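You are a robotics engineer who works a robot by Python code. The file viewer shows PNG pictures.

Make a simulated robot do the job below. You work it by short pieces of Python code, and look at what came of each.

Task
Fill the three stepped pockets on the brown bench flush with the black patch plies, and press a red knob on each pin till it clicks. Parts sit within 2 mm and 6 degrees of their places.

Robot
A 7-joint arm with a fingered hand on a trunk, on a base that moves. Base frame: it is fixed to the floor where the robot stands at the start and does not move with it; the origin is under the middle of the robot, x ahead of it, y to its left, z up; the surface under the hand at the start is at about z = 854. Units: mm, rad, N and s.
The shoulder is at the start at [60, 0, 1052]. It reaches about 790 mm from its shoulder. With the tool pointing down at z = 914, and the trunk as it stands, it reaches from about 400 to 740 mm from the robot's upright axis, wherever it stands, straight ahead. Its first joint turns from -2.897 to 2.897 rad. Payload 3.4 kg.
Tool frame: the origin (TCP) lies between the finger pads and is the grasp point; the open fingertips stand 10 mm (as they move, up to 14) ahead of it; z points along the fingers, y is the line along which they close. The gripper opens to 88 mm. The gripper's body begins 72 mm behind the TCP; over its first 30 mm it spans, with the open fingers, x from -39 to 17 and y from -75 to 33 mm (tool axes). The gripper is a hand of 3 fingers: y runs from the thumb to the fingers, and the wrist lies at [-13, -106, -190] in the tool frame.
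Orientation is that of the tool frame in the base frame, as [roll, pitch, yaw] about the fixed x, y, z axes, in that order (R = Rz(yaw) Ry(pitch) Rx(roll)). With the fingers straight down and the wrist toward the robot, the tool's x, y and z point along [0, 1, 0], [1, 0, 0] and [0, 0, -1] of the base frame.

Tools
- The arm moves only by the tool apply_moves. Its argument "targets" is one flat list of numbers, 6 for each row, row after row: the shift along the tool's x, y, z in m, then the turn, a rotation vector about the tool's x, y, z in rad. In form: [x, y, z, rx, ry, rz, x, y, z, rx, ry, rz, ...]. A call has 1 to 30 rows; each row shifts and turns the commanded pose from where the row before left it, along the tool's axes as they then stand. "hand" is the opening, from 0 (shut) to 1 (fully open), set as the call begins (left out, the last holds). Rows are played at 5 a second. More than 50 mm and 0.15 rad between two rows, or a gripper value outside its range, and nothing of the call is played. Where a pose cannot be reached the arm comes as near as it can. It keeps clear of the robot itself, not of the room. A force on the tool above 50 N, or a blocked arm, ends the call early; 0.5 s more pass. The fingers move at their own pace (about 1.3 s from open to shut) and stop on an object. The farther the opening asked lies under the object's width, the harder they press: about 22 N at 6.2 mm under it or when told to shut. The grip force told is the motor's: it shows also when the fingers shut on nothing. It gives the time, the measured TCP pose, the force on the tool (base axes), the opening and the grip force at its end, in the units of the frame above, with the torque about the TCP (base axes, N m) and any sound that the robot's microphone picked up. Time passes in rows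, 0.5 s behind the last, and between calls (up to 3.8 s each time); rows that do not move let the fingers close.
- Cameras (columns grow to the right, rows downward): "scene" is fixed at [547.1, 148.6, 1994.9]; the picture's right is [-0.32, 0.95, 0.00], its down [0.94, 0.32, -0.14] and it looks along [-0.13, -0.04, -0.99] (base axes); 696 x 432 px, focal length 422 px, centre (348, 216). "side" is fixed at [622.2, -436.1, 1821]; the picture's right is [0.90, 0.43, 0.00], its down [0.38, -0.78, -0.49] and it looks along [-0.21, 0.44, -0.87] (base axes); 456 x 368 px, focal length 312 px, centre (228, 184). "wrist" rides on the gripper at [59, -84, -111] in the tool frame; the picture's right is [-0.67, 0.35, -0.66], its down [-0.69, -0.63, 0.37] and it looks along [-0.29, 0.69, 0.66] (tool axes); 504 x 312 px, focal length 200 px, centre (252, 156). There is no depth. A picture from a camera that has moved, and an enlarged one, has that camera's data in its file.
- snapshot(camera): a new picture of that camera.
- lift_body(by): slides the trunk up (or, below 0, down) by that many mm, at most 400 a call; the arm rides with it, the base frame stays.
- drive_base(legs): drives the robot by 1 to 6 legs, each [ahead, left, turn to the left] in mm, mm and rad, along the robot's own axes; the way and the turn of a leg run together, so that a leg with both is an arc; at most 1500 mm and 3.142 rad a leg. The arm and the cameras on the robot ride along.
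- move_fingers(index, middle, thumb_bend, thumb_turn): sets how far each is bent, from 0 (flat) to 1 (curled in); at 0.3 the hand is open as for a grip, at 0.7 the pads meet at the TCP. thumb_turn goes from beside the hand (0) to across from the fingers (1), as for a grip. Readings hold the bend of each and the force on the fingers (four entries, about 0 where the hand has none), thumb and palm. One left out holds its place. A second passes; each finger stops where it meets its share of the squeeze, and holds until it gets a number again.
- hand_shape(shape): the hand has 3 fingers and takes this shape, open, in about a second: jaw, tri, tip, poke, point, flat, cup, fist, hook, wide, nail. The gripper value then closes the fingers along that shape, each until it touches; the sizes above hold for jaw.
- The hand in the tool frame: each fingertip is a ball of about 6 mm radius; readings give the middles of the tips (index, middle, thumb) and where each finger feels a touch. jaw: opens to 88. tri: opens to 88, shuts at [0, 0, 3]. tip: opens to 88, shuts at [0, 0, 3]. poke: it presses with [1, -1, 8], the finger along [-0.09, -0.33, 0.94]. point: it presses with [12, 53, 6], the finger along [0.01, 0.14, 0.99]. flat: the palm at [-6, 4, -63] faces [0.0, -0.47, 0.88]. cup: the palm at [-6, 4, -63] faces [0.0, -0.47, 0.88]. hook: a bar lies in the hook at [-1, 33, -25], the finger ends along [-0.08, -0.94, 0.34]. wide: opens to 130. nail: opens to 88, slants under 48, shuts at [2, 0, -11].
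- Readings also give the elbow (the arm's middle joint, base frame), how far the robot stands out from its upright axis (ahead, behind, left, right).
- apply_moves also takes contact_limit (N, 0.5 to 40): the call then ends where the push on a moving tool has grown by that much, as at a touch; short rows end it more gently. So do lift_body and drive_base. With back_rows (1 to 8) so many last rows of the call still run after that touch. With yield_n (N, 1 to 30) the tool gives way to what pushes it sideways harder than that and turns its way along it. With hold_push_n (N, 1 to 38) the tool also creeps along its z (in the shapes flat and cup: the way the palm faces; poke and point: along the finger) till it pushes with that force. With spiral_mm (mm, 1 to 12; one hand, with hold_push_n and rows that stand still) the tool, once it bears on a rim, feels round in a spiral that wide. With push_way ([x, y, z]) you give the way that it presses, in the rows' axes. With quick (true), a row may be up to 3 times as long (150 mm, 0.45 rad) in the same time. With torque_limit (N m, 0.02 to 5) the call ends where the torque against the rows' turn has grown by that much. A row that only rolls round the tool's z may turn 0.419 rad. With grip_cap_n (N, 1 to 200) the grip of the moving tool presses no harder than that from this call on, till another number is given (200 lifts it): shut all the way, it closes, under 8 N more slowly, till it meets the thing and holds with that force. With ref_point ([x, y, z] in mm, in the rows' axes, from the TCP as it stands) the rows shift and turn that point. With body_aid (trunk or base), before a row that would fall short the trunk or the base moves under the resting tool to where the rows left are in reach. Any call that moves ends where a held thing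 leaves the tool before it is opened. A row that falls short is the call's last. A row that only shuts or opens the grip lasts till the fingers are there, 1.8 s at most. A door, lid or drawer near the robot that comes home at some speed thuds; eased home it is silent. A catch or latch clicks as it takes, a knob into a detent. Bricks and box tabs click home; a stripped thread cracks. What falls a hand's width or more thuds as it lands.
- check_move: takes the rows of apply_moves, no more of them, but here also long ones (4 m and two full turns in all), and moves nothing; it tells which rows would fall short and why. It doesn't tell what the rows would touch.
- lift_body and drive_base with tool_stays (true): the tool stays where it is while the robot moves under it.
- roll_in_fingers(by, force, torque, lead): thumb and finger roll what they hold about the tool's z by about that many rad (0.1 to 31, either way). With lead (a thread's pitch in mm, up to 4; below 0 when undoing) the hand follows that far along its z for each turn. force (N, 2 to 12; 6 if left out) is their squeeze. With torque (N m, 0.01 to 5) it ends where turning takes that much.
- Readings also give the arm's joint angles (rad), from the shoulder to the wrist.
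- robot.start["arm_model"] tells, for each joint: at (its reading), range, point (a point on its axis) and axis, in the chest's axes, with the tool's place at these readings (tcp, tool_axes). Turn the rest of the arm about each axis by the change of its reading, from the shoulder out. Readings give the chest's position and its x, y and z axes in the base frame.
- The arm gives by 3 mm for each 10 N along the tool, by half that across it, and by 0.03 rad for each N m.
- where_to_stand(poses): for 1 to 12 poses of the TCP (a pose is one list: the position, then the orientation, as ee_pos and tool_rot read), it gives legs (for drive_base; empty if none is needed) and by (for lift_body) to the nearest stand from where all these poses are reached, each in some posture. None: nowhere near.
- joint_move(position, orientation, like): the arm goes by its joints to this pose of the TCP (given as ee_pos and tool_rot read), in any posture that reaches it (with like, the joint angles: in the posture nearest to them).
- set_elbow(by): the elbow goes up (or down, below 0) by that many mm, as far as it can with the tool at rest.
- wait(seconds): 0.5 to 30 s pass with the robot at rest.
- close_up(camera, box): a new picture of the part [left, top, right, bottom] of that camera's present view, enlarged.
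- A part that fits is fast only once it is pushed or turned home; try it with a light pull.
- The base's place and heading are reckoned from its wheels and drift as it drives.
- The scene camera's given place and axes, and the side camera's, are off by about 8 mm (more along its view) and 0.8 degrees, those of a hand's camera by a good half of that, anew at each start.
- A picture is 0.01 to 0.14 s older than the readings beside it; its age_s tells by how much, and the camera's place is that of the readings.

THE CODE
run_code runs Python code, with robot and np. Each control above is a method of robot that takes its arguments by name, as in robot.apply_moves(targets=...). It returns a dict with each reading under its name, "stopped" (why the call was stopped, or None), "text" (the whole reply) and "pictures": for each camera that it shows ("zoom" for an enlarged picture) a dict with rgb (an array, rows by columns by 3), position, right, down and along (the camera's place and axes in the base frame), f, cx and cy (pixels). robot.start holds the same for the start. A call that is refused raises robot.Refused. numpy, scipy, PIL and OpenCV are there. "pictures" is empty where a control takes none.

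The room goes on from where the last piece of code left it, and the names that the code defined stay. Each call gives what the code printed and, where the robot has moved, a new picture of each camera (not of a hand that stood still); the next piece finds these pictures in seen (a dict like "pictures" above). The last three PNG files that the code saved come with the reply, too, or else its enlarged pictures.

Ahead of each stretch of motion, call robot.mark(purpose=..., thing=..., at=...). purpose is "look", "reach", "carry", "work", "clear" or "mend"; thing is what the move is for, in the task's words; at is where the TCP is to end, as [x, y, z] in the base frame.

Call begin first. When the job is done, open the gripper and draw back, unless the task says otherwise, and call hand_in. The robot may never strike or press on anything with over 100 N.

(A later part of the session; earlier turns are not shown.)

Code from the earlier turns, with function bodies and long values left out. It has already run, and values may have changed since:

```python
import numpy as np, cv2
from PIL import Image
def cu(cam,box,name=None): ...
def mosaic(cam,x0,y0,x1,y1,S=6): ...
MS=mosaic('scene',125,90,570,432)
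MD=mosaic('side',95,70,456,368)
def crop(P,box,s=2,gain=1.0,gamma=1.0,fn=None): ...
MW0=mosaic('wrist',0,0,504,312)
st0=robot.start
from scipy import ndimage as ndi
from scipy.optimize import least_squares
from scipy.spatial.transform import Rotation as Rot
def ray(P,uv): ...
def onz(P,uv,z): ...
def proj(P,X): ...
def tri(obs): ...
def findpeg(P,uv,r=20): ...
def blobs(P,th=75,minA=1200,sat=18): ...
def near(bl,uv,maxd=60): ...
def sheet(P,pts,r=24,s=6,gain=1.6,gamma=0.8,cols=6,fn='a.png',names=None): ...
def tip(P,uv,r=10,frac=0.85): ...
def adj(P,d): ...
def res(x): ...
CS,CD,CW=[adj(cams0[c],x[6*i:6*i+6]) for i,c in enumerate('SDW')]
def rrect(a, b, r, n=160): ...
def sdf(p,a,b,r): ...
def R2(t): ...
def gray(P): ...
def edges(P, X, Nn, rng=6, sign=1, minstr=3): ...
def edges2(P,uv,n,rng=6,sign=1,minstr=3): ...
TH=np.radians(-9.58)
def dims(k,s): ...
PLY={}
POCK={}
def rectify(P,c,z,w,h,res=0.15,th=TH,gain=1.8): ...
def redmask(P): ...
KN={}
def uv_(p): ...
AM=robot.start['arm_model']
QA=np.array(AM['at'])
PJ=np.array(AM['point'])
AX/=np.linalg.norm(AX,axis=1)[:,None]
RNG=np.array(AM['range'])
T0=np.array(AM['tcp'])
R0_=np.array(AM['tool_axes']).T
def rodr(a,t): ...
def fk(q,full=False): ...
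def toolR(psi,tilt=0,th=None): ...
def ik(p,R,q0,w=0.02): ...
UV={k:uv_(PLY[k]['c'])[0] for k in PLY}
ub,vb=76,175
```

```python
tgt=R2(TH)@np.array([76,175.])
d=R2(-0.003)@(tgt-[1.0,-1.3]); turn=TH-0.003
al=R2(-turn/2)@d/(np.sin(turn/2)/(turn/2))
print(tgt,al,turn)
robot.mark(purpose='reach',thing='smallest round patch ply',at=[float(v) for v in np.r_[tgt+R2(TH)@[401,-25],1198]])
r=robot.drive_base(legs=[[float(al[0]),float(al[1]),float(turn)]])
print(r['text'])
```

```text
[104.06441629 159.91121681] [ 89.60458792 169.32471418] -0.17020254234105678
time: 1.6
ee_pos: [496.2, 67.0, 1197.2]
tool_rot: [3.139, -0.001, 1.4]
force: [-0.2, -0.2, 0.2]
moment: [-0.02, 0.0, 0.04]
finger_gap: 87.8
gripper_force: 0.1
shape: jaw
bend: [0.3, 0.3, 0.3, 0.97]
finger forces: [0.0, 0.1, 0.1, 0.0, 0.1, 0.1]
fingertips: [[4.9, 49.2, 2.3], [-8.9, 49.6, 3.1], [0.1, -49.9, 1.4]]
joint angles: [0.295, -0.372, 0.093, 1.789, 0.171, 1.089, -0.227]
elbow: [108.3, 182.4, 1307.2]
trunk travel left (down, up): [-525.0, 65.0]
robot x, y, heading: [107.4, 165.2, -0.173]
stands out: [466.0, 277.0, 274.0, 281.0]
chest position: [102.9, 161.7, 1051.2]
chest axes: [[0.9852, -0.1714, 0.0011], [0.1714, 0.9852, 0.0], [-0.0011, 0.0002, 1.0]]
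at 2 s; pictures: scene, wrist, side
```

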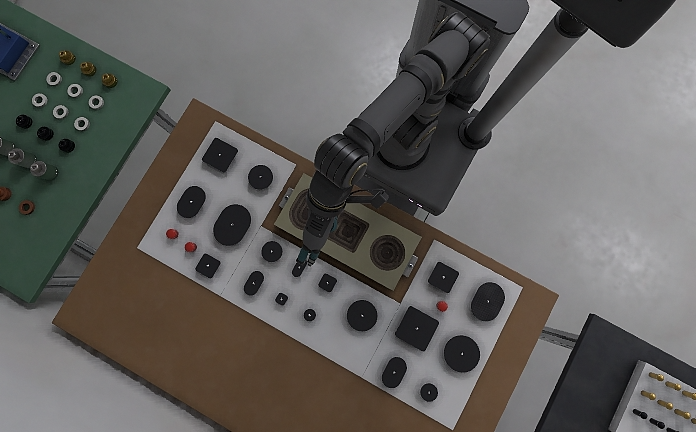

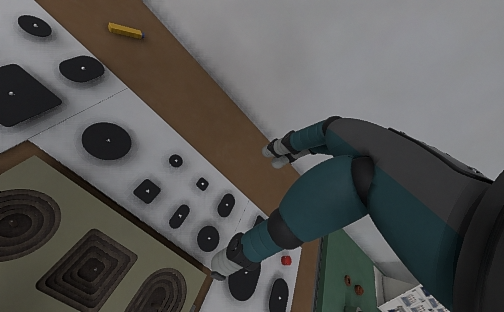

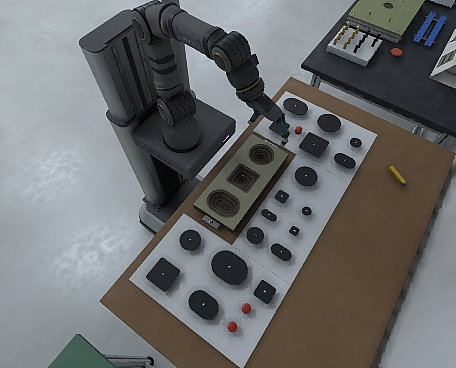

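```python
import time
LAST=r
def grab(cam='wrist',S=3,tiles=None):
    base=robot.snapshot(camera=cam)['pictures'][cam]
    H,W=base['rgb'].shape[:2]; tw,th=W/S,H/S
    out=cv2.resize(base['rgb'],(W*S,H*S),interpolation=cv2.INTER_CUBIC)
    for j in range(S):
        for i in range(S):
            if tiles is not None and (i,j) not in tiles: continue
            p=robot.close_up(camera=cam,box=[i*tw,j*th,(i+1)*tw,(j+1)*th])['pictures']['zoom']
            assert abs(p['cx']+i*W-base['cx']*S)<0.3 and abs(p['cy']+j*H-base['cy']*S)<0.3,(p['cx'],p['cy'],i,j)
            t=p['rgb'].astype(np.float32); ref=out[j*H:(j+1)*H,i*W:(i+1)*W].astype(np.float32)
            t*=ref.mean()/t.mean()
            out[j*H:(j+1)*H,i*W:(i+1)*W]=np.clip(t,0,255)
    d=dict(base); d.update(rgb=out,f=p['f'],cx=base['cx']*S,cy=base['cy']*S,S=S); return d
t0=time.time(); W1=grab('wrist',6); print(time.time()-t0, W1['f'])
# table frame: (u,v,z)
RT=np.eye(3); RT[:2,:2]=R2(TH)
def camT(P):
    T=np.eye(4); R=np.array([P['right'],P['down'],P['along']]).T; u,_,vt=np.linalg.svd(R); T[:3,:3]=u@vt; T[:3,3]=P['position']; return T
def withT(P,T):
    gray(P); Q=dict(P); Q['position']=T[:3,3].copy(); Q['right'],Q['down'],Q['along']=T[:3,:3].T; return Q
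def H4(R,p):
    T=np.eye(4);T[:3,:3]=R;T[:3,3]=p;return T
def dT(d): return H4(Rot.from_rotvec(d[3:6]).as_matrix(),d[:3])
def vec(T): return np.r_[T[:3,3],Rot.from_matrix(T[:3,:3]).as_rotvec()]
inv=np.linalg.inv
def toolT(r): return H4(Rot.from_euler('xyz',r['tool_rot']).as_matrix(),r['ee_pos'])
Y0=H4(RT,[0,0,0])   # table -> base
def nom(k):
    i=int(k[1]); 
    return {'C':(20+12*i,)*2+(10+6*i,),'S':(16+12*i,16+12*i,7),'O':(44+12*i,14+12*i,7+6*i)}[k[0]]
def pocknom(sh,i,cl): a,b,r=nom(sh+str(i)); return a+2*cl,b+2*cl,r+cl
M=dict(zply=874.4,zpan=884.4,zpin=900.5,cl=0.8,pan=np.r_[UV['PS'],160,360,0.],c={k:UV[k].copy() for k in UV},th={k:0. for k in PLY})
def curves(M,cam,present,dens=1.0,panel=True,rims='CSO'):
    out=[]
    for k in present:
        p,n=rrect(*nom(k),int(60*dens)); R=R2(M['th'][k]); p=p@R.T+M['c'][k]; n=n@R.T
        s=((cam[:2]-p)*n).sum(1)
        z=np.where(s>0,M['zply']-4,M['zply'])
        out.append((k,np.c_[p,z],np.c_[n,0*z],np.where(s>0,0.3,1.0),1))
    R=R2(M['pan'][4])
    for sh in rims:
        p,n=rrect(*pocknom(sh,6,M['cl']),int(150*dens)); p=p@R.T+M['c']['P'+sh]; n=n@R.T
        out.append(('P'+sh,np.c_[p,0*p[:,0]+M['zpan']],np.c_[n,0*p[:,0]],np.ones(len(p)),1))
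    if panel:
        p,n=rrect(M['pan'][2],M['pan'][3],0.01,int(200*dens)); p=p@R.T+M['pan'][:2]; n=n@R.T
        out.append(('pan',np.c_[p,0*p[:,0]+M['zpan']],np.c_[n,0*p[:,0]],np.ones(len(p))*0.5,-1))
    return out
def match(P,cv,rng):
    E=[]
    for k,X,N,w,sg in cv:
        fr=(X-P['position'])@P['along']>20
        uv,n,ok=edges(P,X,N,rng,sg,3)
        ok&=fr
        # colour test on the bright side: white sheet or the panel's top
        d=uv+n*sg*4; col=np.stack([ndi.map_coordinates(P['rgb'][...,c],[d[:,1],d[:,0]],order=0,mode='nearest') for c in range(3)],1).astype(float)+1
        if k[0] in 'Pp': ok&=(col[:,1]>col[:,2]*1.04)&(col[:,1]>col[:,0]*0.93)
        else: ok&=(col.max(1)/col.min(1)<1.22)
        E.append((uv,n,ok))
    return E
def resid(P,cv,E):
    return np.concatenate([(((proj(P,X)-uv)*n).sum(1)*w)[ok] for (k,X,N,w,sg),(uv,n,ok) in zip(cv,E)])
def locate(P,T,present,rngs=(20,8,3,3),verbose=False,**kw):
    for rng in rngs:
        Q=withT(P,T); cv=curves(M,T[:3,3],present,**kw); E=match(Q,cv,rng)
        so=least_squares(lambda d:resid(withT(P,T@dT(d)),cv,E),np.zeros(6),loss='cauchy',f_scale=max(0.4,rng/8),x_scale=[1,1,1,.005,.005,.005])
        T=T@dT(so.x)
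    n=(np.abs(so.fun)<0.8).sum()
    if verbose: print('locate n',n,'of',len(so.fun),'med',np.median(np.abs(so.fun)).round(2))
    return T
def overlay(P,T,present,fn='a.png',s=0.5,extra=(),box=None,gain=1.5):
    Q=withT(P,T); im=(np.clip(P['rgb']/255*gain,0,1)**0.8*255).astype(np.uint8)
    o=np.zeros(2)
    if box is not None:
        box=[int(max(0,v)) for v in box]; im=im[box[1]:box[3],box[0]:box[2]]; o=np.array(box[:2])
    im=cv2.resize(im,None,fx=s,fy=s,interpolation=cv2.INTER_AREA if s<1 else cv2.INTER_CUBIC).copy()
    for X,col in [(c[1],(255,0,0)) for c in curves(M,T[:3,3],present)]+[(e,(0,255,0)) for e in extra]:
        X=np.atleast_2d(X); X=X[(X-Q['position'])@Q['along']>10]
        for u,v in (proj(Q,X)-o+0.5)*s-0.5:
            if abs(u)<1e4 and abs(v)<1e4: cv2.circle(im,(int(round(u*4)),int(round(v*4))),4,col,-1,shift=2)
    Image.fromarray(im).save(fn)
present=sorted(PLY)
TS=locate(MS,inv(Y0)@camT(CS),present,(4,3),True); TD=locate(MD,inv(Y0)@camT(CD),present,(4,3),True); TW0=locate(MW0,inv(Y0)@camT(CW),present,(4,3),True)
X0_=inv(toolT(st0))@camT(MW0); print('nominal hand-eye',vec(X0_))
Xh=inv(toolT(st0))@Y0@TW0; print(vec(inv(X0_)@Xh))
TW1=locate(W1,inv(Y0)@toolT(LAST)@Xh,present,(40,20,8,3,3),True)
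print('base drift',vec(inv(toolT(LAST))@Y0@TW1@inv(Xh)))
overlay(W1,TW1,present)
```

```text
20.17919611930847 1203.0
locate n 1697 of 1703 med 0.17
locate n 1670 of 1678 med 0.15
locate n 1290 of 1311 med 0.19
nominal hand-eye [  59.74242457  -85.28210509 -110.39087489   -0.72695516    0.81610731
    2.28177404]
[-1.04306814 -0.67359853  1.57525836  0.00161359  0.00724282 -0.0031151 ]
locate n 1013 of 1066 med 0.21
base drift [ 9.11411363e-01  7.81702851e-01 -5.69788403e-01 -4.42822335e-04
  4.87944841e-04  8.16593202e-04]
at 2 s; pictures: a.png
```

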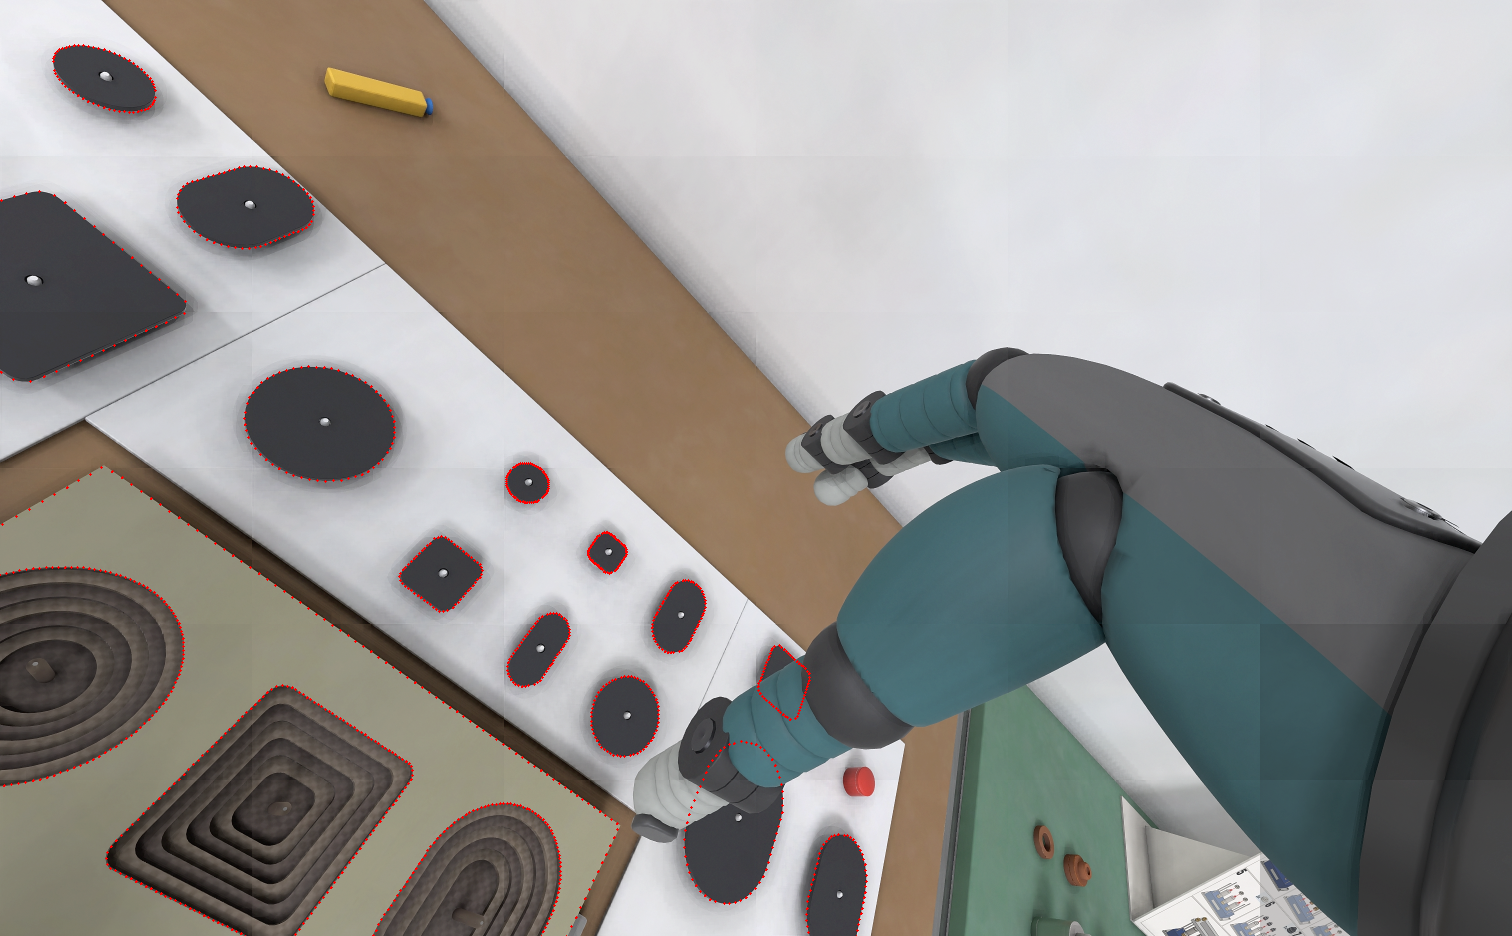

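```python
print(vec(inv(toolT(LAST))@camT(W1)))
import copy
from scipy.sparse import lil_matrix
def refine(views):
    global M
    ks=sorted(PLY)
    def unpack(x):
        m=copy.deepcopy(M); i=0
        for k in ks+['PC','PO']: m['c'][k]=M['c'][k]+x[i:i+2]; i+=2
        m['zply']=M['zply']+x[i]; m['cl']=M['cl']+x[i+1]; m['pan']=M['pan']+np.r_[x[i+2:i+6],0]; i+=6
        return m,x[i:].reshape(-1,6)
    Es=[match(withT(P,T),curves(M,T[:3,3],pr),3) for P,T,pr in views]
    def rs(x):
        m,ds=unpack(x); r=[]
        for (P,T,pr),E,d in zip(views,Es,ds): r.append(resid(withT(P,T@dT(d)),curves(m,T[:3,3],pr),E))
        r.append([(np.linalg.norm(m['c']['PC']-m['c']['PO'])-240)*200,(m['c']['PC'][0]-m['c']['PO'][0])*200])
        return np.concatenate(r)
    n=40+6+6*len(views)
    so=least_squares(rs,np.zeros(n),loss='soft_l1',f_scale=0.3,x_scale='jac',max_nfev=12)
    m,ds=unpack(so.x); M=m; print('med',np.median(np.abs(so.fun)))
    return [T@dT(d) for (P,T,pr),d in zip(views,ds)]
from functools import lru_cache
_rr=rrect
@lru_cache(maxsize=2000)
def rrect(a,b,r,n=160): return _rr(a,b,r,n)
t0=time.time()
TS,TD,TW0,TW1=refine([(MS,TS,present),(MD,TD,present),(MW0,TW0,present),(W1,TW1,present)])
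print(time.time()-t0)
print({k:(v-M['c']['PS']).round(2).tolist() for k,v in M['c'].items()}); print(M['zply'],M['cl'],M['pan'])
Xh=inv(toolT(st0))@Y0@TW0
def sphere_pts(c,cam,r=6,n=60):
    d=c-cam; L=np.linalg.norm(d); d/=L; a=np.cross(d,[0,0,1.]); a/=np.linalg.norm(a); b=np.cross(d,a)
    an=np.linspace(0,2*np.pi,n,endpoint=False); return c-d*r*r/L+r*np.sqrt(1-r*r/L/L)*(np.cos(an)[:,None]*a+np.sin(an)[:,None]*b)
tips=np.array(LAST['fingertips'])
ex=[sphere_pts(t,Xh[:3,3]) for t in tips]
overlay(W1,Xh,[],'a.png',4,ex,[1540,800,1800,1040],1.2)
overlay(W1,Xh,[],'b.png',4,ex,[1230,1460,1470,1720],1.2)
```

```text
[  58.40523456  -84.75486119 -112.16176746   -0.72659078    0.81589768
    2.28477777]
med 0.11248884874035123
5.721482992172241
{'C1': [240.63, 20.04], 'C2': [260.41, 380.6], 'C3': [145.43, -150.37], 'C4': [-15.04, -280.75], 'C5': [175.4, 140.26], 'C6': [135.21, 410.49], 'O1': [145.38, -65.14], 'O2': [240.75, -150.41], 'O3': [260.55, 280.52], 'O4': [135.5, -411.29], 'O5': [-14.97, 410.37], 'O6': [135.5, -280.81], 'S1': [240.69, -65.16], 'S2': [145.36, 20.04], 'S3': [260.96, -280.84], 'S4': [-15.04, 280.37], 'S5': [-15.12, -411.26], 'S6': [135.25, 280.46], 'K1': [235.63, -412.07], 'K2': [241.56, -349.4], 'K3': [52.68, 312.75], 'PC': [0.01, 120.17], 'PS': [0.0, 0.0], 'PO': [0.02, -120.21]}
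874.5177634448163 0.8610515620130906 [416.82006583 163.49033362 160.46210074 360.84036166   0.        ]
at 2 s; pictures: a.png, b.png
```

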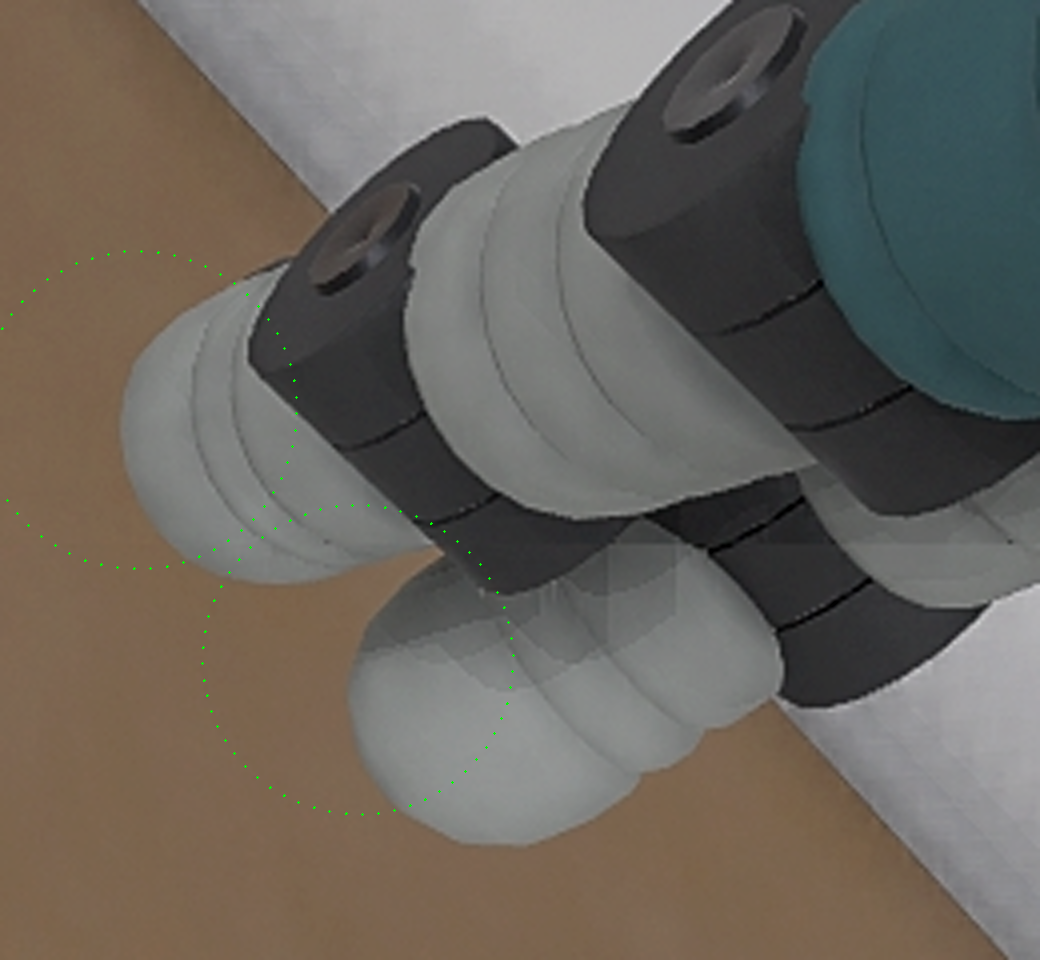

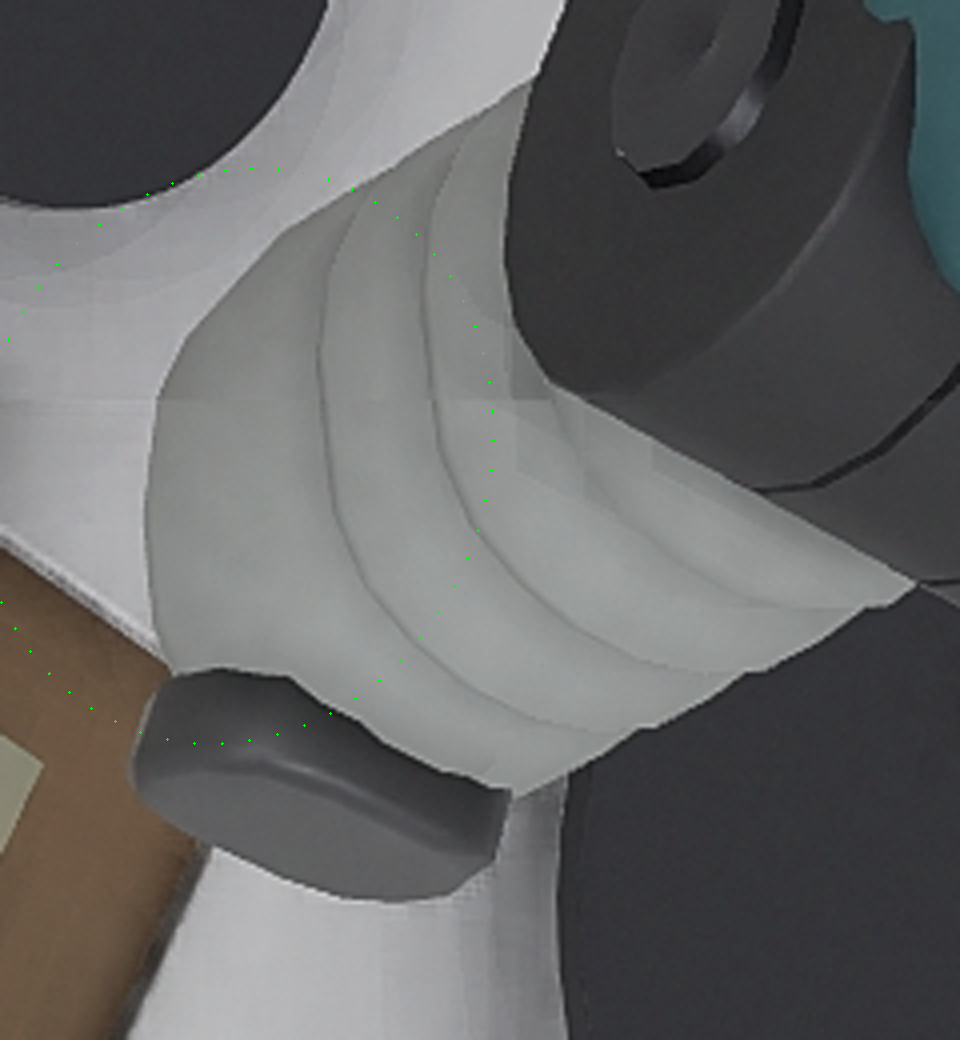

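```python
sc=240/240.38; c0=M['c']['PS'].copy()
for k in M['c']: M['c'][k]=c0+(M['c'][k]-c0)*sc
M['pan'][2:4]*=sc
TS=locate(MS,TS,present,(4,3),True);TD=locate(MD,TD,present,(4,3),True);TW0=locate(MW0,TW0,present,(4,3),True);TW1=locate(W1,TW1,present,(4,3),True)
def ballfit(P,uv0,dist,arc,r=6,show=None):
    # camera-frame fit of a ball's silhouette over an arc of image angles (deg, y down)
    Q=withT(P,np.eye(4)); c=ray(Q,uv0)[0]*dist
    for rng in (5,3,2):
        X=sphere_pts(c,np.zeros(3),r,120); uv=proj(Q,X); cc=proj(Q,c)[0]
        n=uv-cc; n/=np.linalg.norm(n,axis=1)[:,None]; an=np.degrees(np.arctan2(n[:,1],n[:,0]))%360
        sel=((an-arc[0])%360)<((arc[1]-arc[0])%360)
        e,n,ok=edges2(Q,uv[sel],n[sel],rng,0,1.5); d=ray(Q,e[ok])
        so=least_squares(lambda x:np.r_[np.linalg.norm(np.cross(d,x[:3]),axis=1)-x[3],(np.linalg.norm(x[:3])-dist)*10,(x[3]-6)*0.5],np.r_[c,r],loss='soft_l1',f_scale=0.05); c=so.x[:3]; r=so.x[3]
    return c,r,np.std(so.fun)
Xh=inv(toolT(st0))@Y0@TW0
D0=np.linalg.norm(tips-Xh[:3,3],axis=1)
BF=[ballfit(W1,uv,d,arc) for uv,d,arc in zip([(1609.5,906.2),(1666.2,973),(1337.5,1581)],D0,[(80,235),(50,215),(150,240)])]
for b in BF: print(b,proj(withT(W1,np.eye(4)),b[0]))
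SD1=mosaic('side',255,105,310,160); SS1=mosaic('scene',270,230,340,290)
Tt0=TW0@inv(Xh);Tt1=TW1@inv(Xh)
def ap(T,X): return np.atleast_2d(X)@T[:3,:3].T+T[:3,3]
def showtips(P,T,Tt,tips,r=40,s=6):
    Q=withT(P,T); X=ap(Tt,tips); out=[]
    for x in X:
        u,v=proj(Q,x)[0]; overlay(P,T,[],'t.png',s,[sphere_pts(x,T[:3,3],6,30)],[u-r,v-r,u+r,v+r],1.4); out.append(np.array(Image.open('t.png'))[:2*r*s,:2*r*s])
    return np.hstack(out)
def fitX(x):
    X=X0n@dT(x); c=ap(inv(X),tips); 
    return np.r_[np.concatenate([np.cross(c[i],BF[i][0]/np.linalg.norm(BF[i][0]))/[0.15,0.15,0.25][i] for i in range(3)]),x/[3,3,5,.006,.006,.006]]
X0n=H4(X0_[:3,:3],[59,-84.5,-111.2])
so=least_squares(fitX,np.zeros(6)); print(so.x,so.fun.round(2)); Xh=X0n@dT(so.x); print(vec(Xh))
Tt0=TW0@inv(Xh);Tt1=TW1@inv(Xh)
Image.fromarray(np.vstack([showtips(MD,TD,Tt0,tips,30),showtips(SD1,TD,Tt1,tips,30),showtips(MS,TS,Tt0,tips,30),showtips(SS1,TS,Tt1,tips,30)])).save('a.png')
import os; os.remove('t.png')
```

```text
locate n 1698 of 1703 med 0.12
locate n 1677 of 1681 med 0.12
locate n 1297 of 1309 med 0.16
locate n 1061 of 1063 med 0.17
(array([ 14.55648619,  -4.24002819, 181.27938115]), np.float64(5.716710754158857), np.float64(0.06032638717952511)) [[1608.09925349  907.36247062]]
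(array([ 23.74609287,   5.84062073, 185.75786671]), np.float64(5.775586541837064), np.float64(0.06784516759089501)) [[1665.28379517  973.32486772]]
(array([-17.09665099,  60.76833994, 113.42837204]), np.float64(6.016628932072135), np.float64(0.05128589159688213)) [[1330.17613217 1579.99759467]]
side 0.9999466011640946 [[9.99946601e-01 0.00000000e+00 1.52999132e+03]
 [0.00000000e+00 9.99946601e-01 6.29925290e+02]]
scene 1.000039524129481 [[1.00003952e+00 0.00000000e+00 1.61998152e+03]
 [0.00000000e+00 1.00003952e+00 1.38000334e+03]]
[-4.79400075 -0.55062255  1.93092704  0.0058562  -0.00857268 -0.00522498] [ 1.48 -1.13 -0.15 -1.82  1.35  0.19  0.6  -0.13  0.16 -1.6  -0.18  0.39
  0.98 -1.43 -0.87]
[  62.03071899  -84.4874755  -106.97759628   -0.71540263    0.81568116
    2.27543494]
at 2 s; pictures: a.png
```

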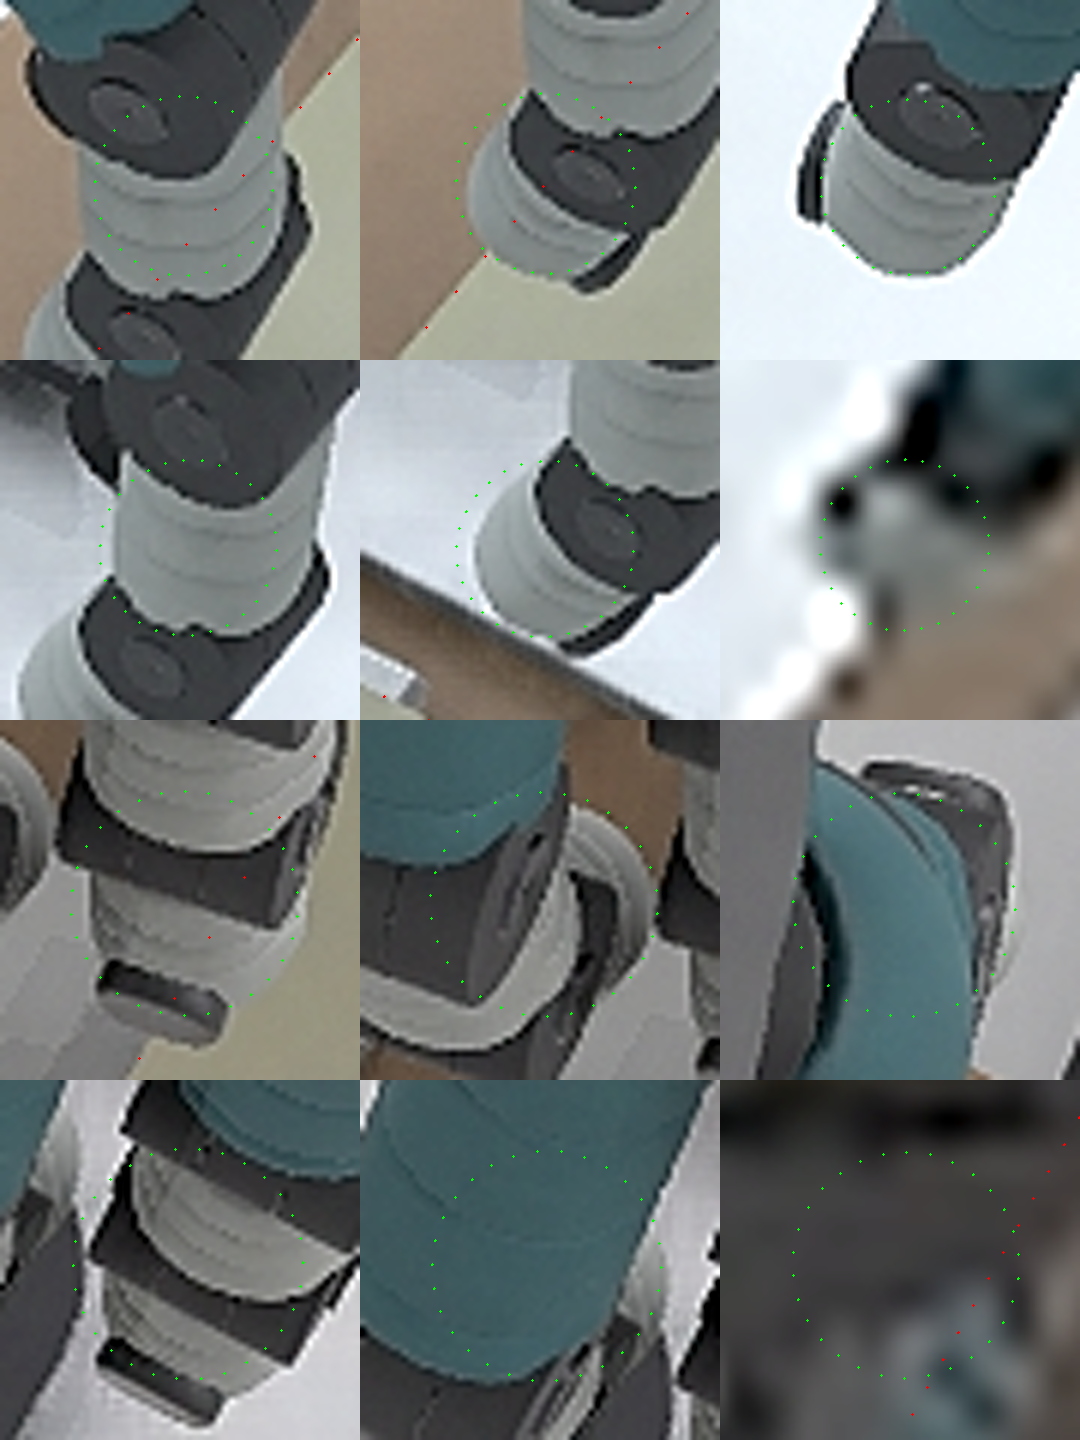

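```python
CAL=[(toolT(LAST),TW1)]; BALLS=[(tips[i],BF[i][0]/np.linalg.norm(BF[i][0]),[0.25,0.25,0.3][i]) for i in range(3)]
Y=toolT(LAST)@Xh@inv(TW1)
def calib(verbose=True):
    global Xh,Y
    def rs(x):
        X=X0n@dT(x[:6]); Yy=Y0@dT(x[6:]); r=[x[:6]/[3,3,5,.006,.006,.006],x[6:]/[20,20,10,.0007,.0007,.03]]
        Xi=inv(X)
        for t,d,s in BALLS: r.append(np.cross(ap(Xi,t)[0],d)/s)
        for Tb,Tc in CAL: r.append(vec(inv(Tb)@Yy@Tc@Xi)/[.6,.6,.6,.002,.002,.002])
        return np.concatenate(r)
    so=least_squares(rs,np.zeros(12),x_scale=[1,1,1,.005,.005,.005]*2,loss='soft_l1')
    Xh=X0n@dT(so.x[:6]); Y=Y0@dT(so.x[6:])
    if verbose: print('X',so.x[:6].round(4),'Y',so.x[6:].round(4),'last res',vec(inv(CAL[-1][0])@Y@CAL[-1][1]@inv(Xh)).round(4))
calib()
CMD=toolT(LAST)
LOG=[]
def pose(uv,z,psi,tilt=0): return H4(toolR(psi,tilt,0),[uv[0],uv[1],z])   # in the table frame
def rows_of(Ts,T0):
    out=[]
    for T in Ts: out.append(vec(inv(T0)@T)*[1e-3,1e-3,1e-3,1,1,1]); T0=T
    return np.array(out)
def path(T0,T1,up=0,down=0,zmin=None,step=42,rstep=0.135,turn=None,nmin=3):
    # flowing path (base frame): leaves upward, arrives from above
    p0,p1=T0[:3,3],T1[:3,3]; s=np.linspace(0,1,400)[:,None]
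    h=np.linalg.norm((p1-p0)[:2]); 
    if up or down:
        za,zb=p0[2]+up,p1[2]+down
        C=[p0,np.r_[p0[:2],za],np.r_[p0[:2]*.9+p1[:2]*.1,za],np.r_[p0[:2]*.1+p1[:2]*.9,zb],np.r_[p1[:2],zb],p1]
        from math import comb
        P=sum(comb(5,i)*s**i*(1-s)**(5-i)*C[i] for i in range(6))
    else: P=p0+(p1-p0)*s
    L=np.r_[0,np.cumsum(np.linalg.norm(np.diff(P,axis=0),axis=1))]; Lt=max(L[-1],1e-6)
    rv=Rot.from_matrix(T0[:3,:3].T@T1[:3,:3]).as_rotvec(); a=np.linalg.norm(rv)
    if turn is not None and a>2.5 and np.sign(rv[2])!=turn: rv=rv/a*(a-2*np.pi); a=np.linalg.norm(rv)
    for n in range(nmin,61):
        t=(np.arange(n)+0.5)/n; w=np.minimum(1,np.minimum(t,1-t)*n/2.5+0.1); f=np.cumsum(w)/w.sum()
        if w.max()/w.sum()*Lt<=step and w.max()/w.sum()*a<=rstep: break
    return [H4(T0[:3,:3]@Rot.from_rotvec(rv*ff).as_matrix(),[np.interp(ff*Lt,L,P[:,j]) for j in range(3)]) for ff in f]
def brief(r):
    print('t',r['time'],'stop',r['stopped'],'F',r['force'],'gap',r['finger_gap'],'grip',r['gripper_force'],'ff',r['finger forces'],'tips',r['fingertips'])
    print('  q',r['joint angles'],'chest z',r['chest position'][2],'meas-cmd',vec(inv(CMD)@toolT(r)).round(3).tolist(),'uvz',(inv(Y)@toolT(r))[:3,3].round(1))
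    ex=[l for l in r['text'].split('\n') if l.split(':')[0] not in r and not l.startswith('at ')]
    if ex: print('  ',ex)
    for k in r:
        if 'sound' in k or 'hear' in k: print('  ',k,r[k])
def run(Ts,quiet=False,**kw):
    global CMD,LAST
    R=rows_of(Ts,CMD)
    r=robot.apply_moves(targets=[float(v) for v in R.ravel()],**kw)
    LAST=r; CMD=Ts[-1] if not r['stopped'] else toolT(r)
    LOG.append((r['time'],CMD.copy(),{k:v for k,v in r.items() if k!='pictures'}))
    if not quiet: brief(r)
    return r
def chk(Ts):
    r=robot.check_move(targets=[float(v) for v in rows_of(Ts,CMD).ravel()]); print(len(Ts),'rows:',r['text']); return r
def mark(purpose,thing,T): robot.mark(purpose=purpose,thing=thing,at=[round(float(v),1) for v in T[:3,3]])
T1=Y@pose(M['c']['C1'],906,-90)
Ts=path(CMD,T1,up=-30,down=70); print(np.array([(inv(Y)@T)[:3,3] for T in Ts]).round()); chk(Ts)
```

```text
X [-6.3940e+00  1.7860e-01  2.3243e+00  9.0000e-03  9.0000e-04 -1.0500e-02] Y [ 1.4300e-01 -3.6262e+00 -3.6213e+00  1.0000e-04  1.0000e-04  1.3100e-02] last res [ 0.0032 -0.0001 -0.0123 -0.0008 -0.0005  0.0001]
[[ 481.  146. 1192.]
 [ 490.  148. 1174.]
 [ 507.  152. 1150.]
 [ 525.  156. 1127.]
 [ 543.  159. 1105.]
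 [ 561.  163. 1082.]
 [ 579.  167. 1059.]
 [ 597.  171. 1036.]
 [ 614.  174. 1012.]
 [ 630.  178.  988.]
 [ 645.  181.  963.]
 [ 655.  183.  935.]
 [ 657.  184.  915.]
 [ 657.  184.  906.]]
14 rows: every row is in reach
fingertips at the last pose, as now bent (base frame): [[675.0, 27.0, 901.0], [661.0, 28.0, 900.0], [685.0, 126.0, 902.0]]
at 2 s; pictures: scene, wrist, side
```

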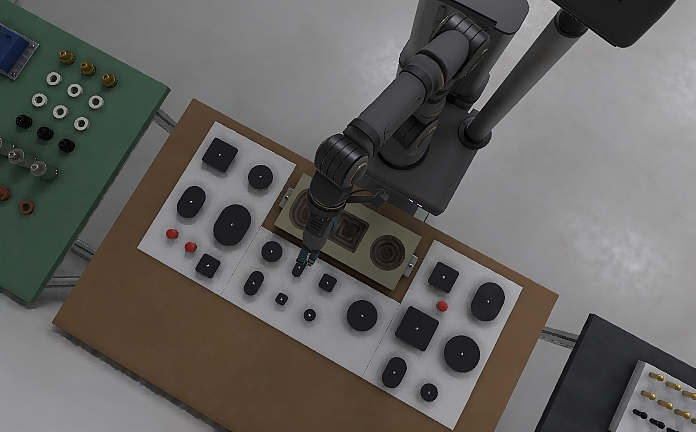

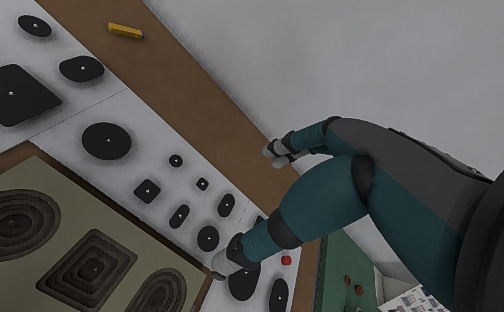

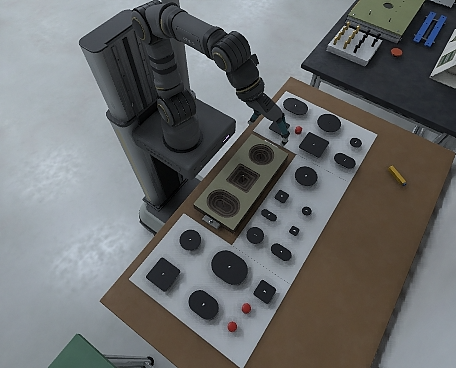

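```python
mark('reach','round patch ply 1 (smallest)',T1)
r=run(Ts,hand=46/88); print(r['text'])
```

```text
t 5.5 stop None F [-0.4, 0.3, 0.8] gap 46.3 grip 0.0 ff [0.0, 0.0, 0.1, 0.1, 0.0, 0.1] tips [[5.1, 28.6, 3.4], [-9.0, 29.1, 2.9], [0.1, -30.2, 2.2]]
  q [0.023, 0.927, 0.456, 1.122, -0.981, 1.484, 2.121] chest z 1051.1 meas-cmd [0.238, -0.104, -0.778, -0.002, -0.003, 0.003] uvz [657.3 183.6 906.8]
time: 5.5
ee_pos: [677.3, 76.9, 903.1]
tool_rot: [3.14, 0.003, -0.157]
force: [-0.4, 0.3, 0.8]
moment: [0.01, 0.03, 0.03]
finger_gap: 46.3
gripper_force: 0.0
shape: jaw
bend: [0.49, 0.49, 0.49, 1.0]
finger forces: [0.0, 0.0, 0.1, 0.1, 0.0, 0.1]
fingertips: [[5.1, 28.6, 3.4], [-9.0, 29.1, 2.9], [0.1, -30.2, 2.2]]
joint angles: [0.023, 0.927, 0.456, 1.122, -0.981, 1.484, 2.121]
elbow: [386.5, 118.9, 1183.6]
joints allow a turn about the tool's z of: [0.524, -3.491]
trunk travel left (down, up): [-525.0, 65.0]
robot x, y, heading: [107.3, 165.0, -0.171]
stands out: [655.0, 277.0, 274.0, 281.0]
chest position: [106.0, 160.8, 1051.1]
chest axes: [[0.9853, -0.1709, -0.0001], [0.1709, 0.9853, -0.0007], [0.0002, 0.0006, 1.0]]
at 6 s; pictures: scene, wrist, side
```

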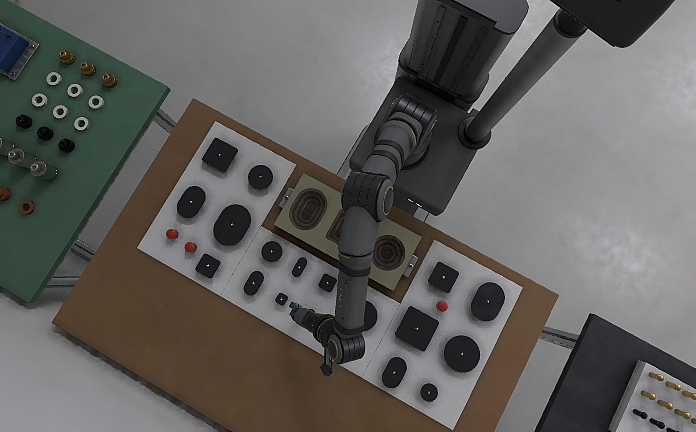

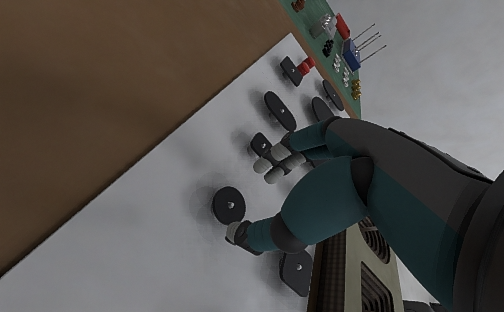

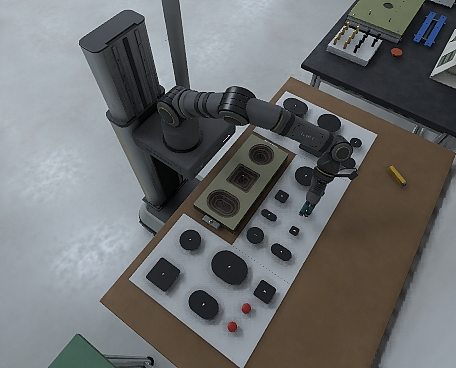

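```python
def look(S=3,add=True,rngs=(20,8,3,3),**kw):
    global W,TW,TT
    W=grab('wrist',S); T0=inv(Y)@toolT(LAST)@Xh
    TW=locate(W,T0,present,rngs,True,**kw)
    if add: CAL.append((toolT(LAST),TW)); calib()
    TT=TW@inv(Xh)
    return TT
def psi_of(T): return np.degrees(np.arctan2(T[1,1],T[0,1]))
def tiptrack(arcs=[(80,235),(50,215),(150,240)],add=True):
    tp=np.array(LAST['fingertips']); Q=withT(W,Xh)
    for i in range(3):
        if arcs[i] is None: continue
        c,rr,sd=ballfit(W,proj(Q,tp[i])[0],np.linalg.norm(tp[i]-Xh[:3,3]),arcs[i])
        print('ball',i,(ap(Xh,c)[0]-tp[i]).round(2),round(rr,2),round(sd,3))
        if add and sd<0.12: BALLS.append((tp[i],c/np.linalg.norm(c),0.3))
look(6,rngs=(50,25,10,4,3))
print(TT[:3,3],psi_of(TT),TT[:3,2])
tiptrack()
tp=ap(TT,LAST['fingertips']); print(tp)
overlay(W,TW,present,'a.png',0.9,[sphere_pts(t,TW[:3,3]) for t in tp],[1100,250,2300,1872])
```

```text
locate n 428 of 461 med 0.21
X [-6.3827e+00  1.0420e-01  1.7892e+00  9.2000e-03  6.0000e-04 -9.5000e-03] Y [-9.8940e-01 -2.1272e+00 -2.4808e+00  2.0000e-04  2.0000e-04  1.0900e-02] last res [ 3.978e-01  8.700e-03  7.532e-01 -4.000e-04  7.000e-04 -2.200e-03]
[658.32945376 183.68921386 904.89848099] -89.91625074718078 [-0.00217196 -0.00224681 -0.99999512]
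ball 0 [-0.05 -0.02 -0.01] 5.61 0.049
ball 1 [ 0.03  0.05 -0.03] 5.98 0.075
ball 2 [-0.27  0.34 -0.33] 6.57 0.082
[[663.46385614 155.08910702 901.55157186]
 [649.36572129 154.56969111 902.083362  ]
 [658.3805319  213.8843083  902.63051644]]
at 6 s; pictures: a.png
```

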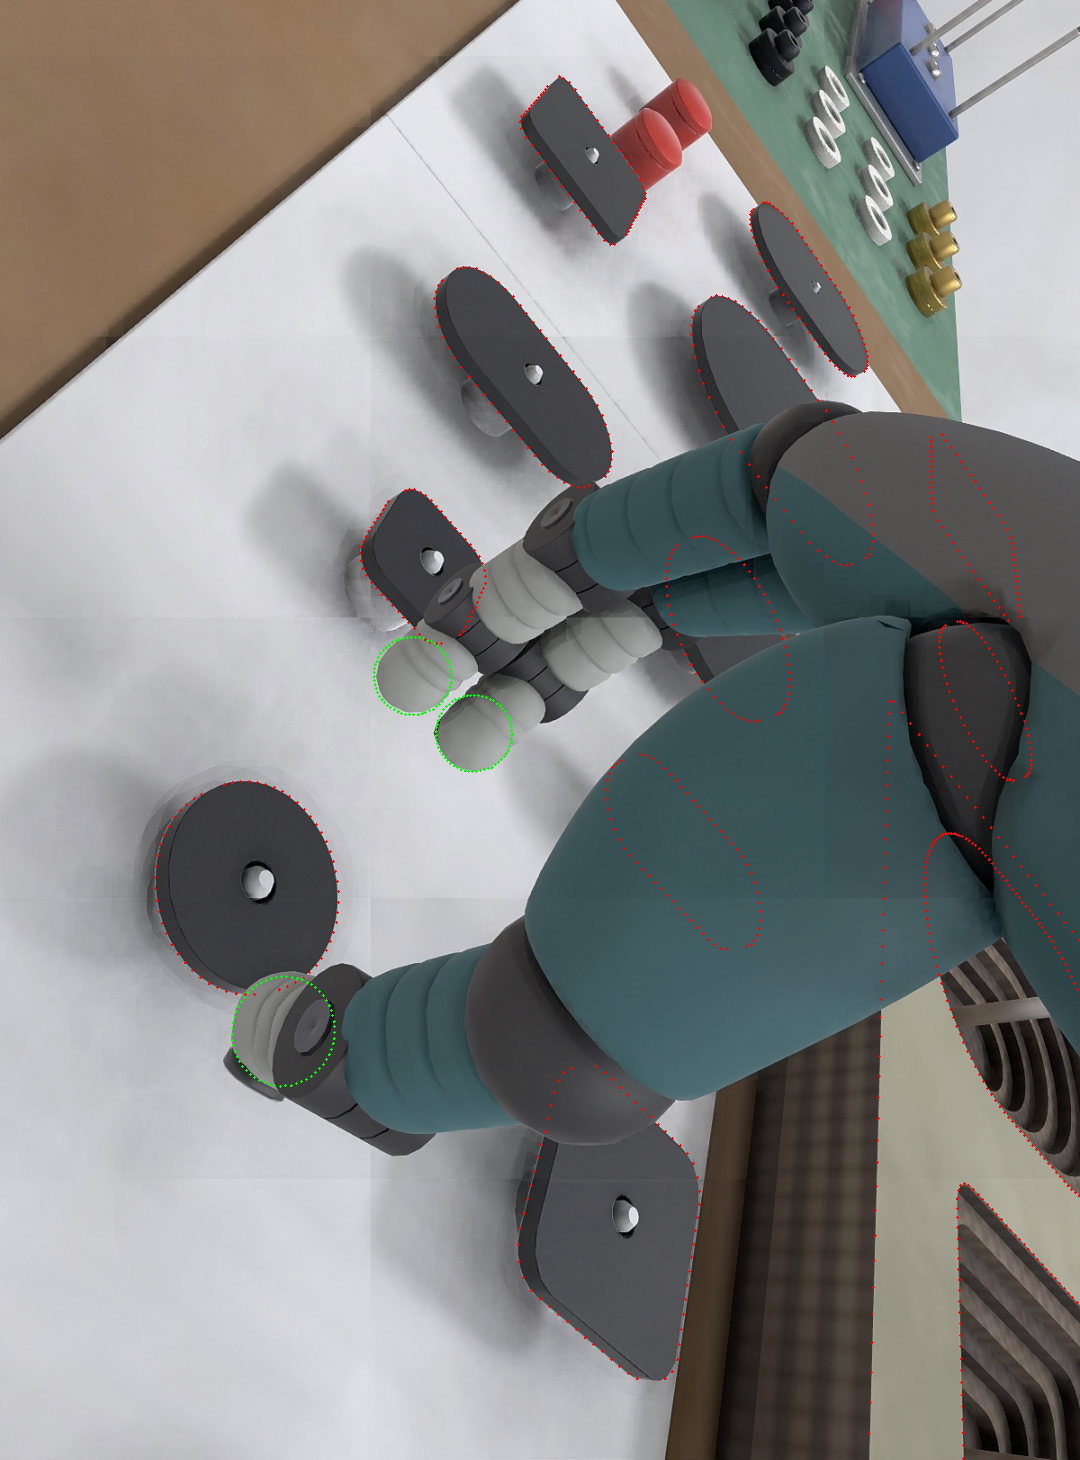

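```python
def zoomat(cam,T,X):
    P0={'scene':MS,'side':MD}[cam]; u,v=(proj(withT(P0,T),X)[0]+0.5)/6
    H,Wd=P0['rgb'].shape[:2]; w,h=Wd/36,H/36
    p=robot.close_up(camera=cam,box=[u-w/2,v-h/2,u+w/2,v+h/2])['pictures']['zoom']; return p
def showtips2(P,T,X,r=30,s=6):
    Q=withT(P,T); out=[]
    for x in X:
        uv=proj(Q,x)[0]; Mx=np.array([[s,0,-s*uv[0]+r*s],[0,s,-s*uv[1]+r*s]],float)
        im=cv2.warpAffine(P['rgb'],Mx,(2*r*s,2*r*s),flags=cv2.INTER_CUBIC); im=(np.clip(im/255*1.4,0,1)**.8*255).astype(np.uint8).copy()
        for a,b in (proj(Q,sphere_pts(x,T[:3,3],6,30))-uv)*s+r*s: cv2.circle(im,(int(round(a)),int(round(b))),1,(0,255,0),-1)
        out.append(im)
    return np.hstack(out)
zs=zoomat('scene',TS,tp.mean(0)); zd=zoomat('side',TD,tp.mean(0))
Image.fromarray(np.vstack([showtips2(zs,TS,tp),showtips2(zd,TD,tp)])).save('a.png')
```

```text
at 6 s; pictures: a.png
```

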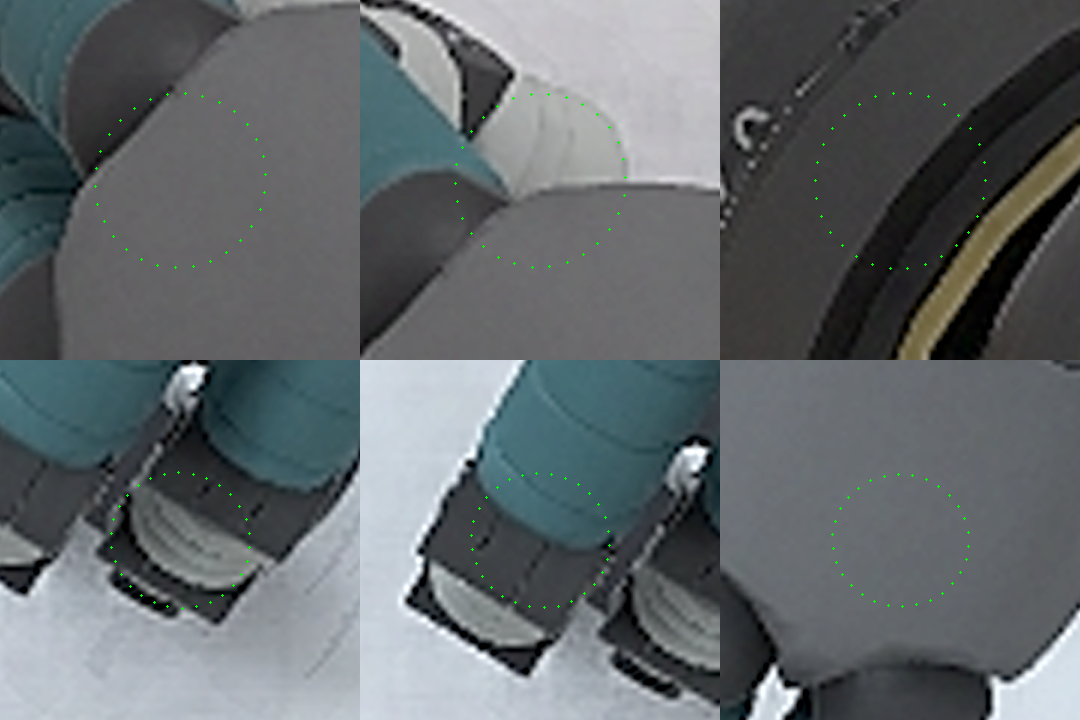

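```python
def goal(Tdes):
    # commanded pose that brings the seen tool pose TT to Tdes (table frame)
    return CMD@inv(TT)@Tdes
def grasp_pose(k,psi,tilt=0,x=-1.5,dz=0.2):
    tp=np.array(LAST['fingertips']); R=toolR(psi,tilt,0)
    mid=(tp[:2].mean(0)+tp[2])/2
    p=np.r_[M['c'][k],M['zply']-2+dz]-R@np.array([x,mid[1],mid[2]])
    return H4(R,p)
G=grasp_pose('C1',-90)
T1=goal(G); mark('reach','round patch ply 1 (smallest)',T1)
run(path(CMD,T1,step=14,nmin=3))
look(3,rngs=(8,4,2))
print(vec(inv(G)@TT).round(3)); tp=ap(TT,LAST['fingertips']); print(tp)
overlay(W,TW,present,'a.png',3,[sphere_pts(t,TW[:3,3]) for t in tp],[600,400,950,800])
```

```text
t 6.8 stop None F [0.2, -0.3, 0.2] gap 46.3 grip 0.0 ff [0.0, 0.0, 0.1, 0.0, 0.0, 0.0] tips [[5.1, 28.6, 3.4], [-9.0, 29.1, 2.9], [0.1, -30.2, 2.2]]
  q [0.037, 0.981, 0.473, 1.14, -1.019, 1.44, 2.171] chest z 1052.4 meas-cmd [1.049, 0.885, 0.015, -0.002, -0.002, -0.002] uvz [659.  181.9 875.4]
locate n 380 of 380 med 0.12
X [-6.4734e+00 -8.5500e-02  1.5601e+00  8.2000e-03  8.0000e-04 -7.4000e-03] Y [-1.2438e+00 -9.7870e-01 -2.6442e+00  2.0000e-04  2.0000e-04  9.0000e-03] last res [-1.342e-01 -3.320e-01 -1.272e-01  2.000e-04  2.000e-03  2.000e-04]
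[ 0.24   0.43  -0.243  0.001  0.002 -0.004]
[[664.00601483 153.84971053 872.23200175]
 [649.90710556 153.29236965 872.70118028]
 [658.76536044 212.62834641 873.45163503]]
at 7 s; pictures: scene, wrist, side, a.png
```

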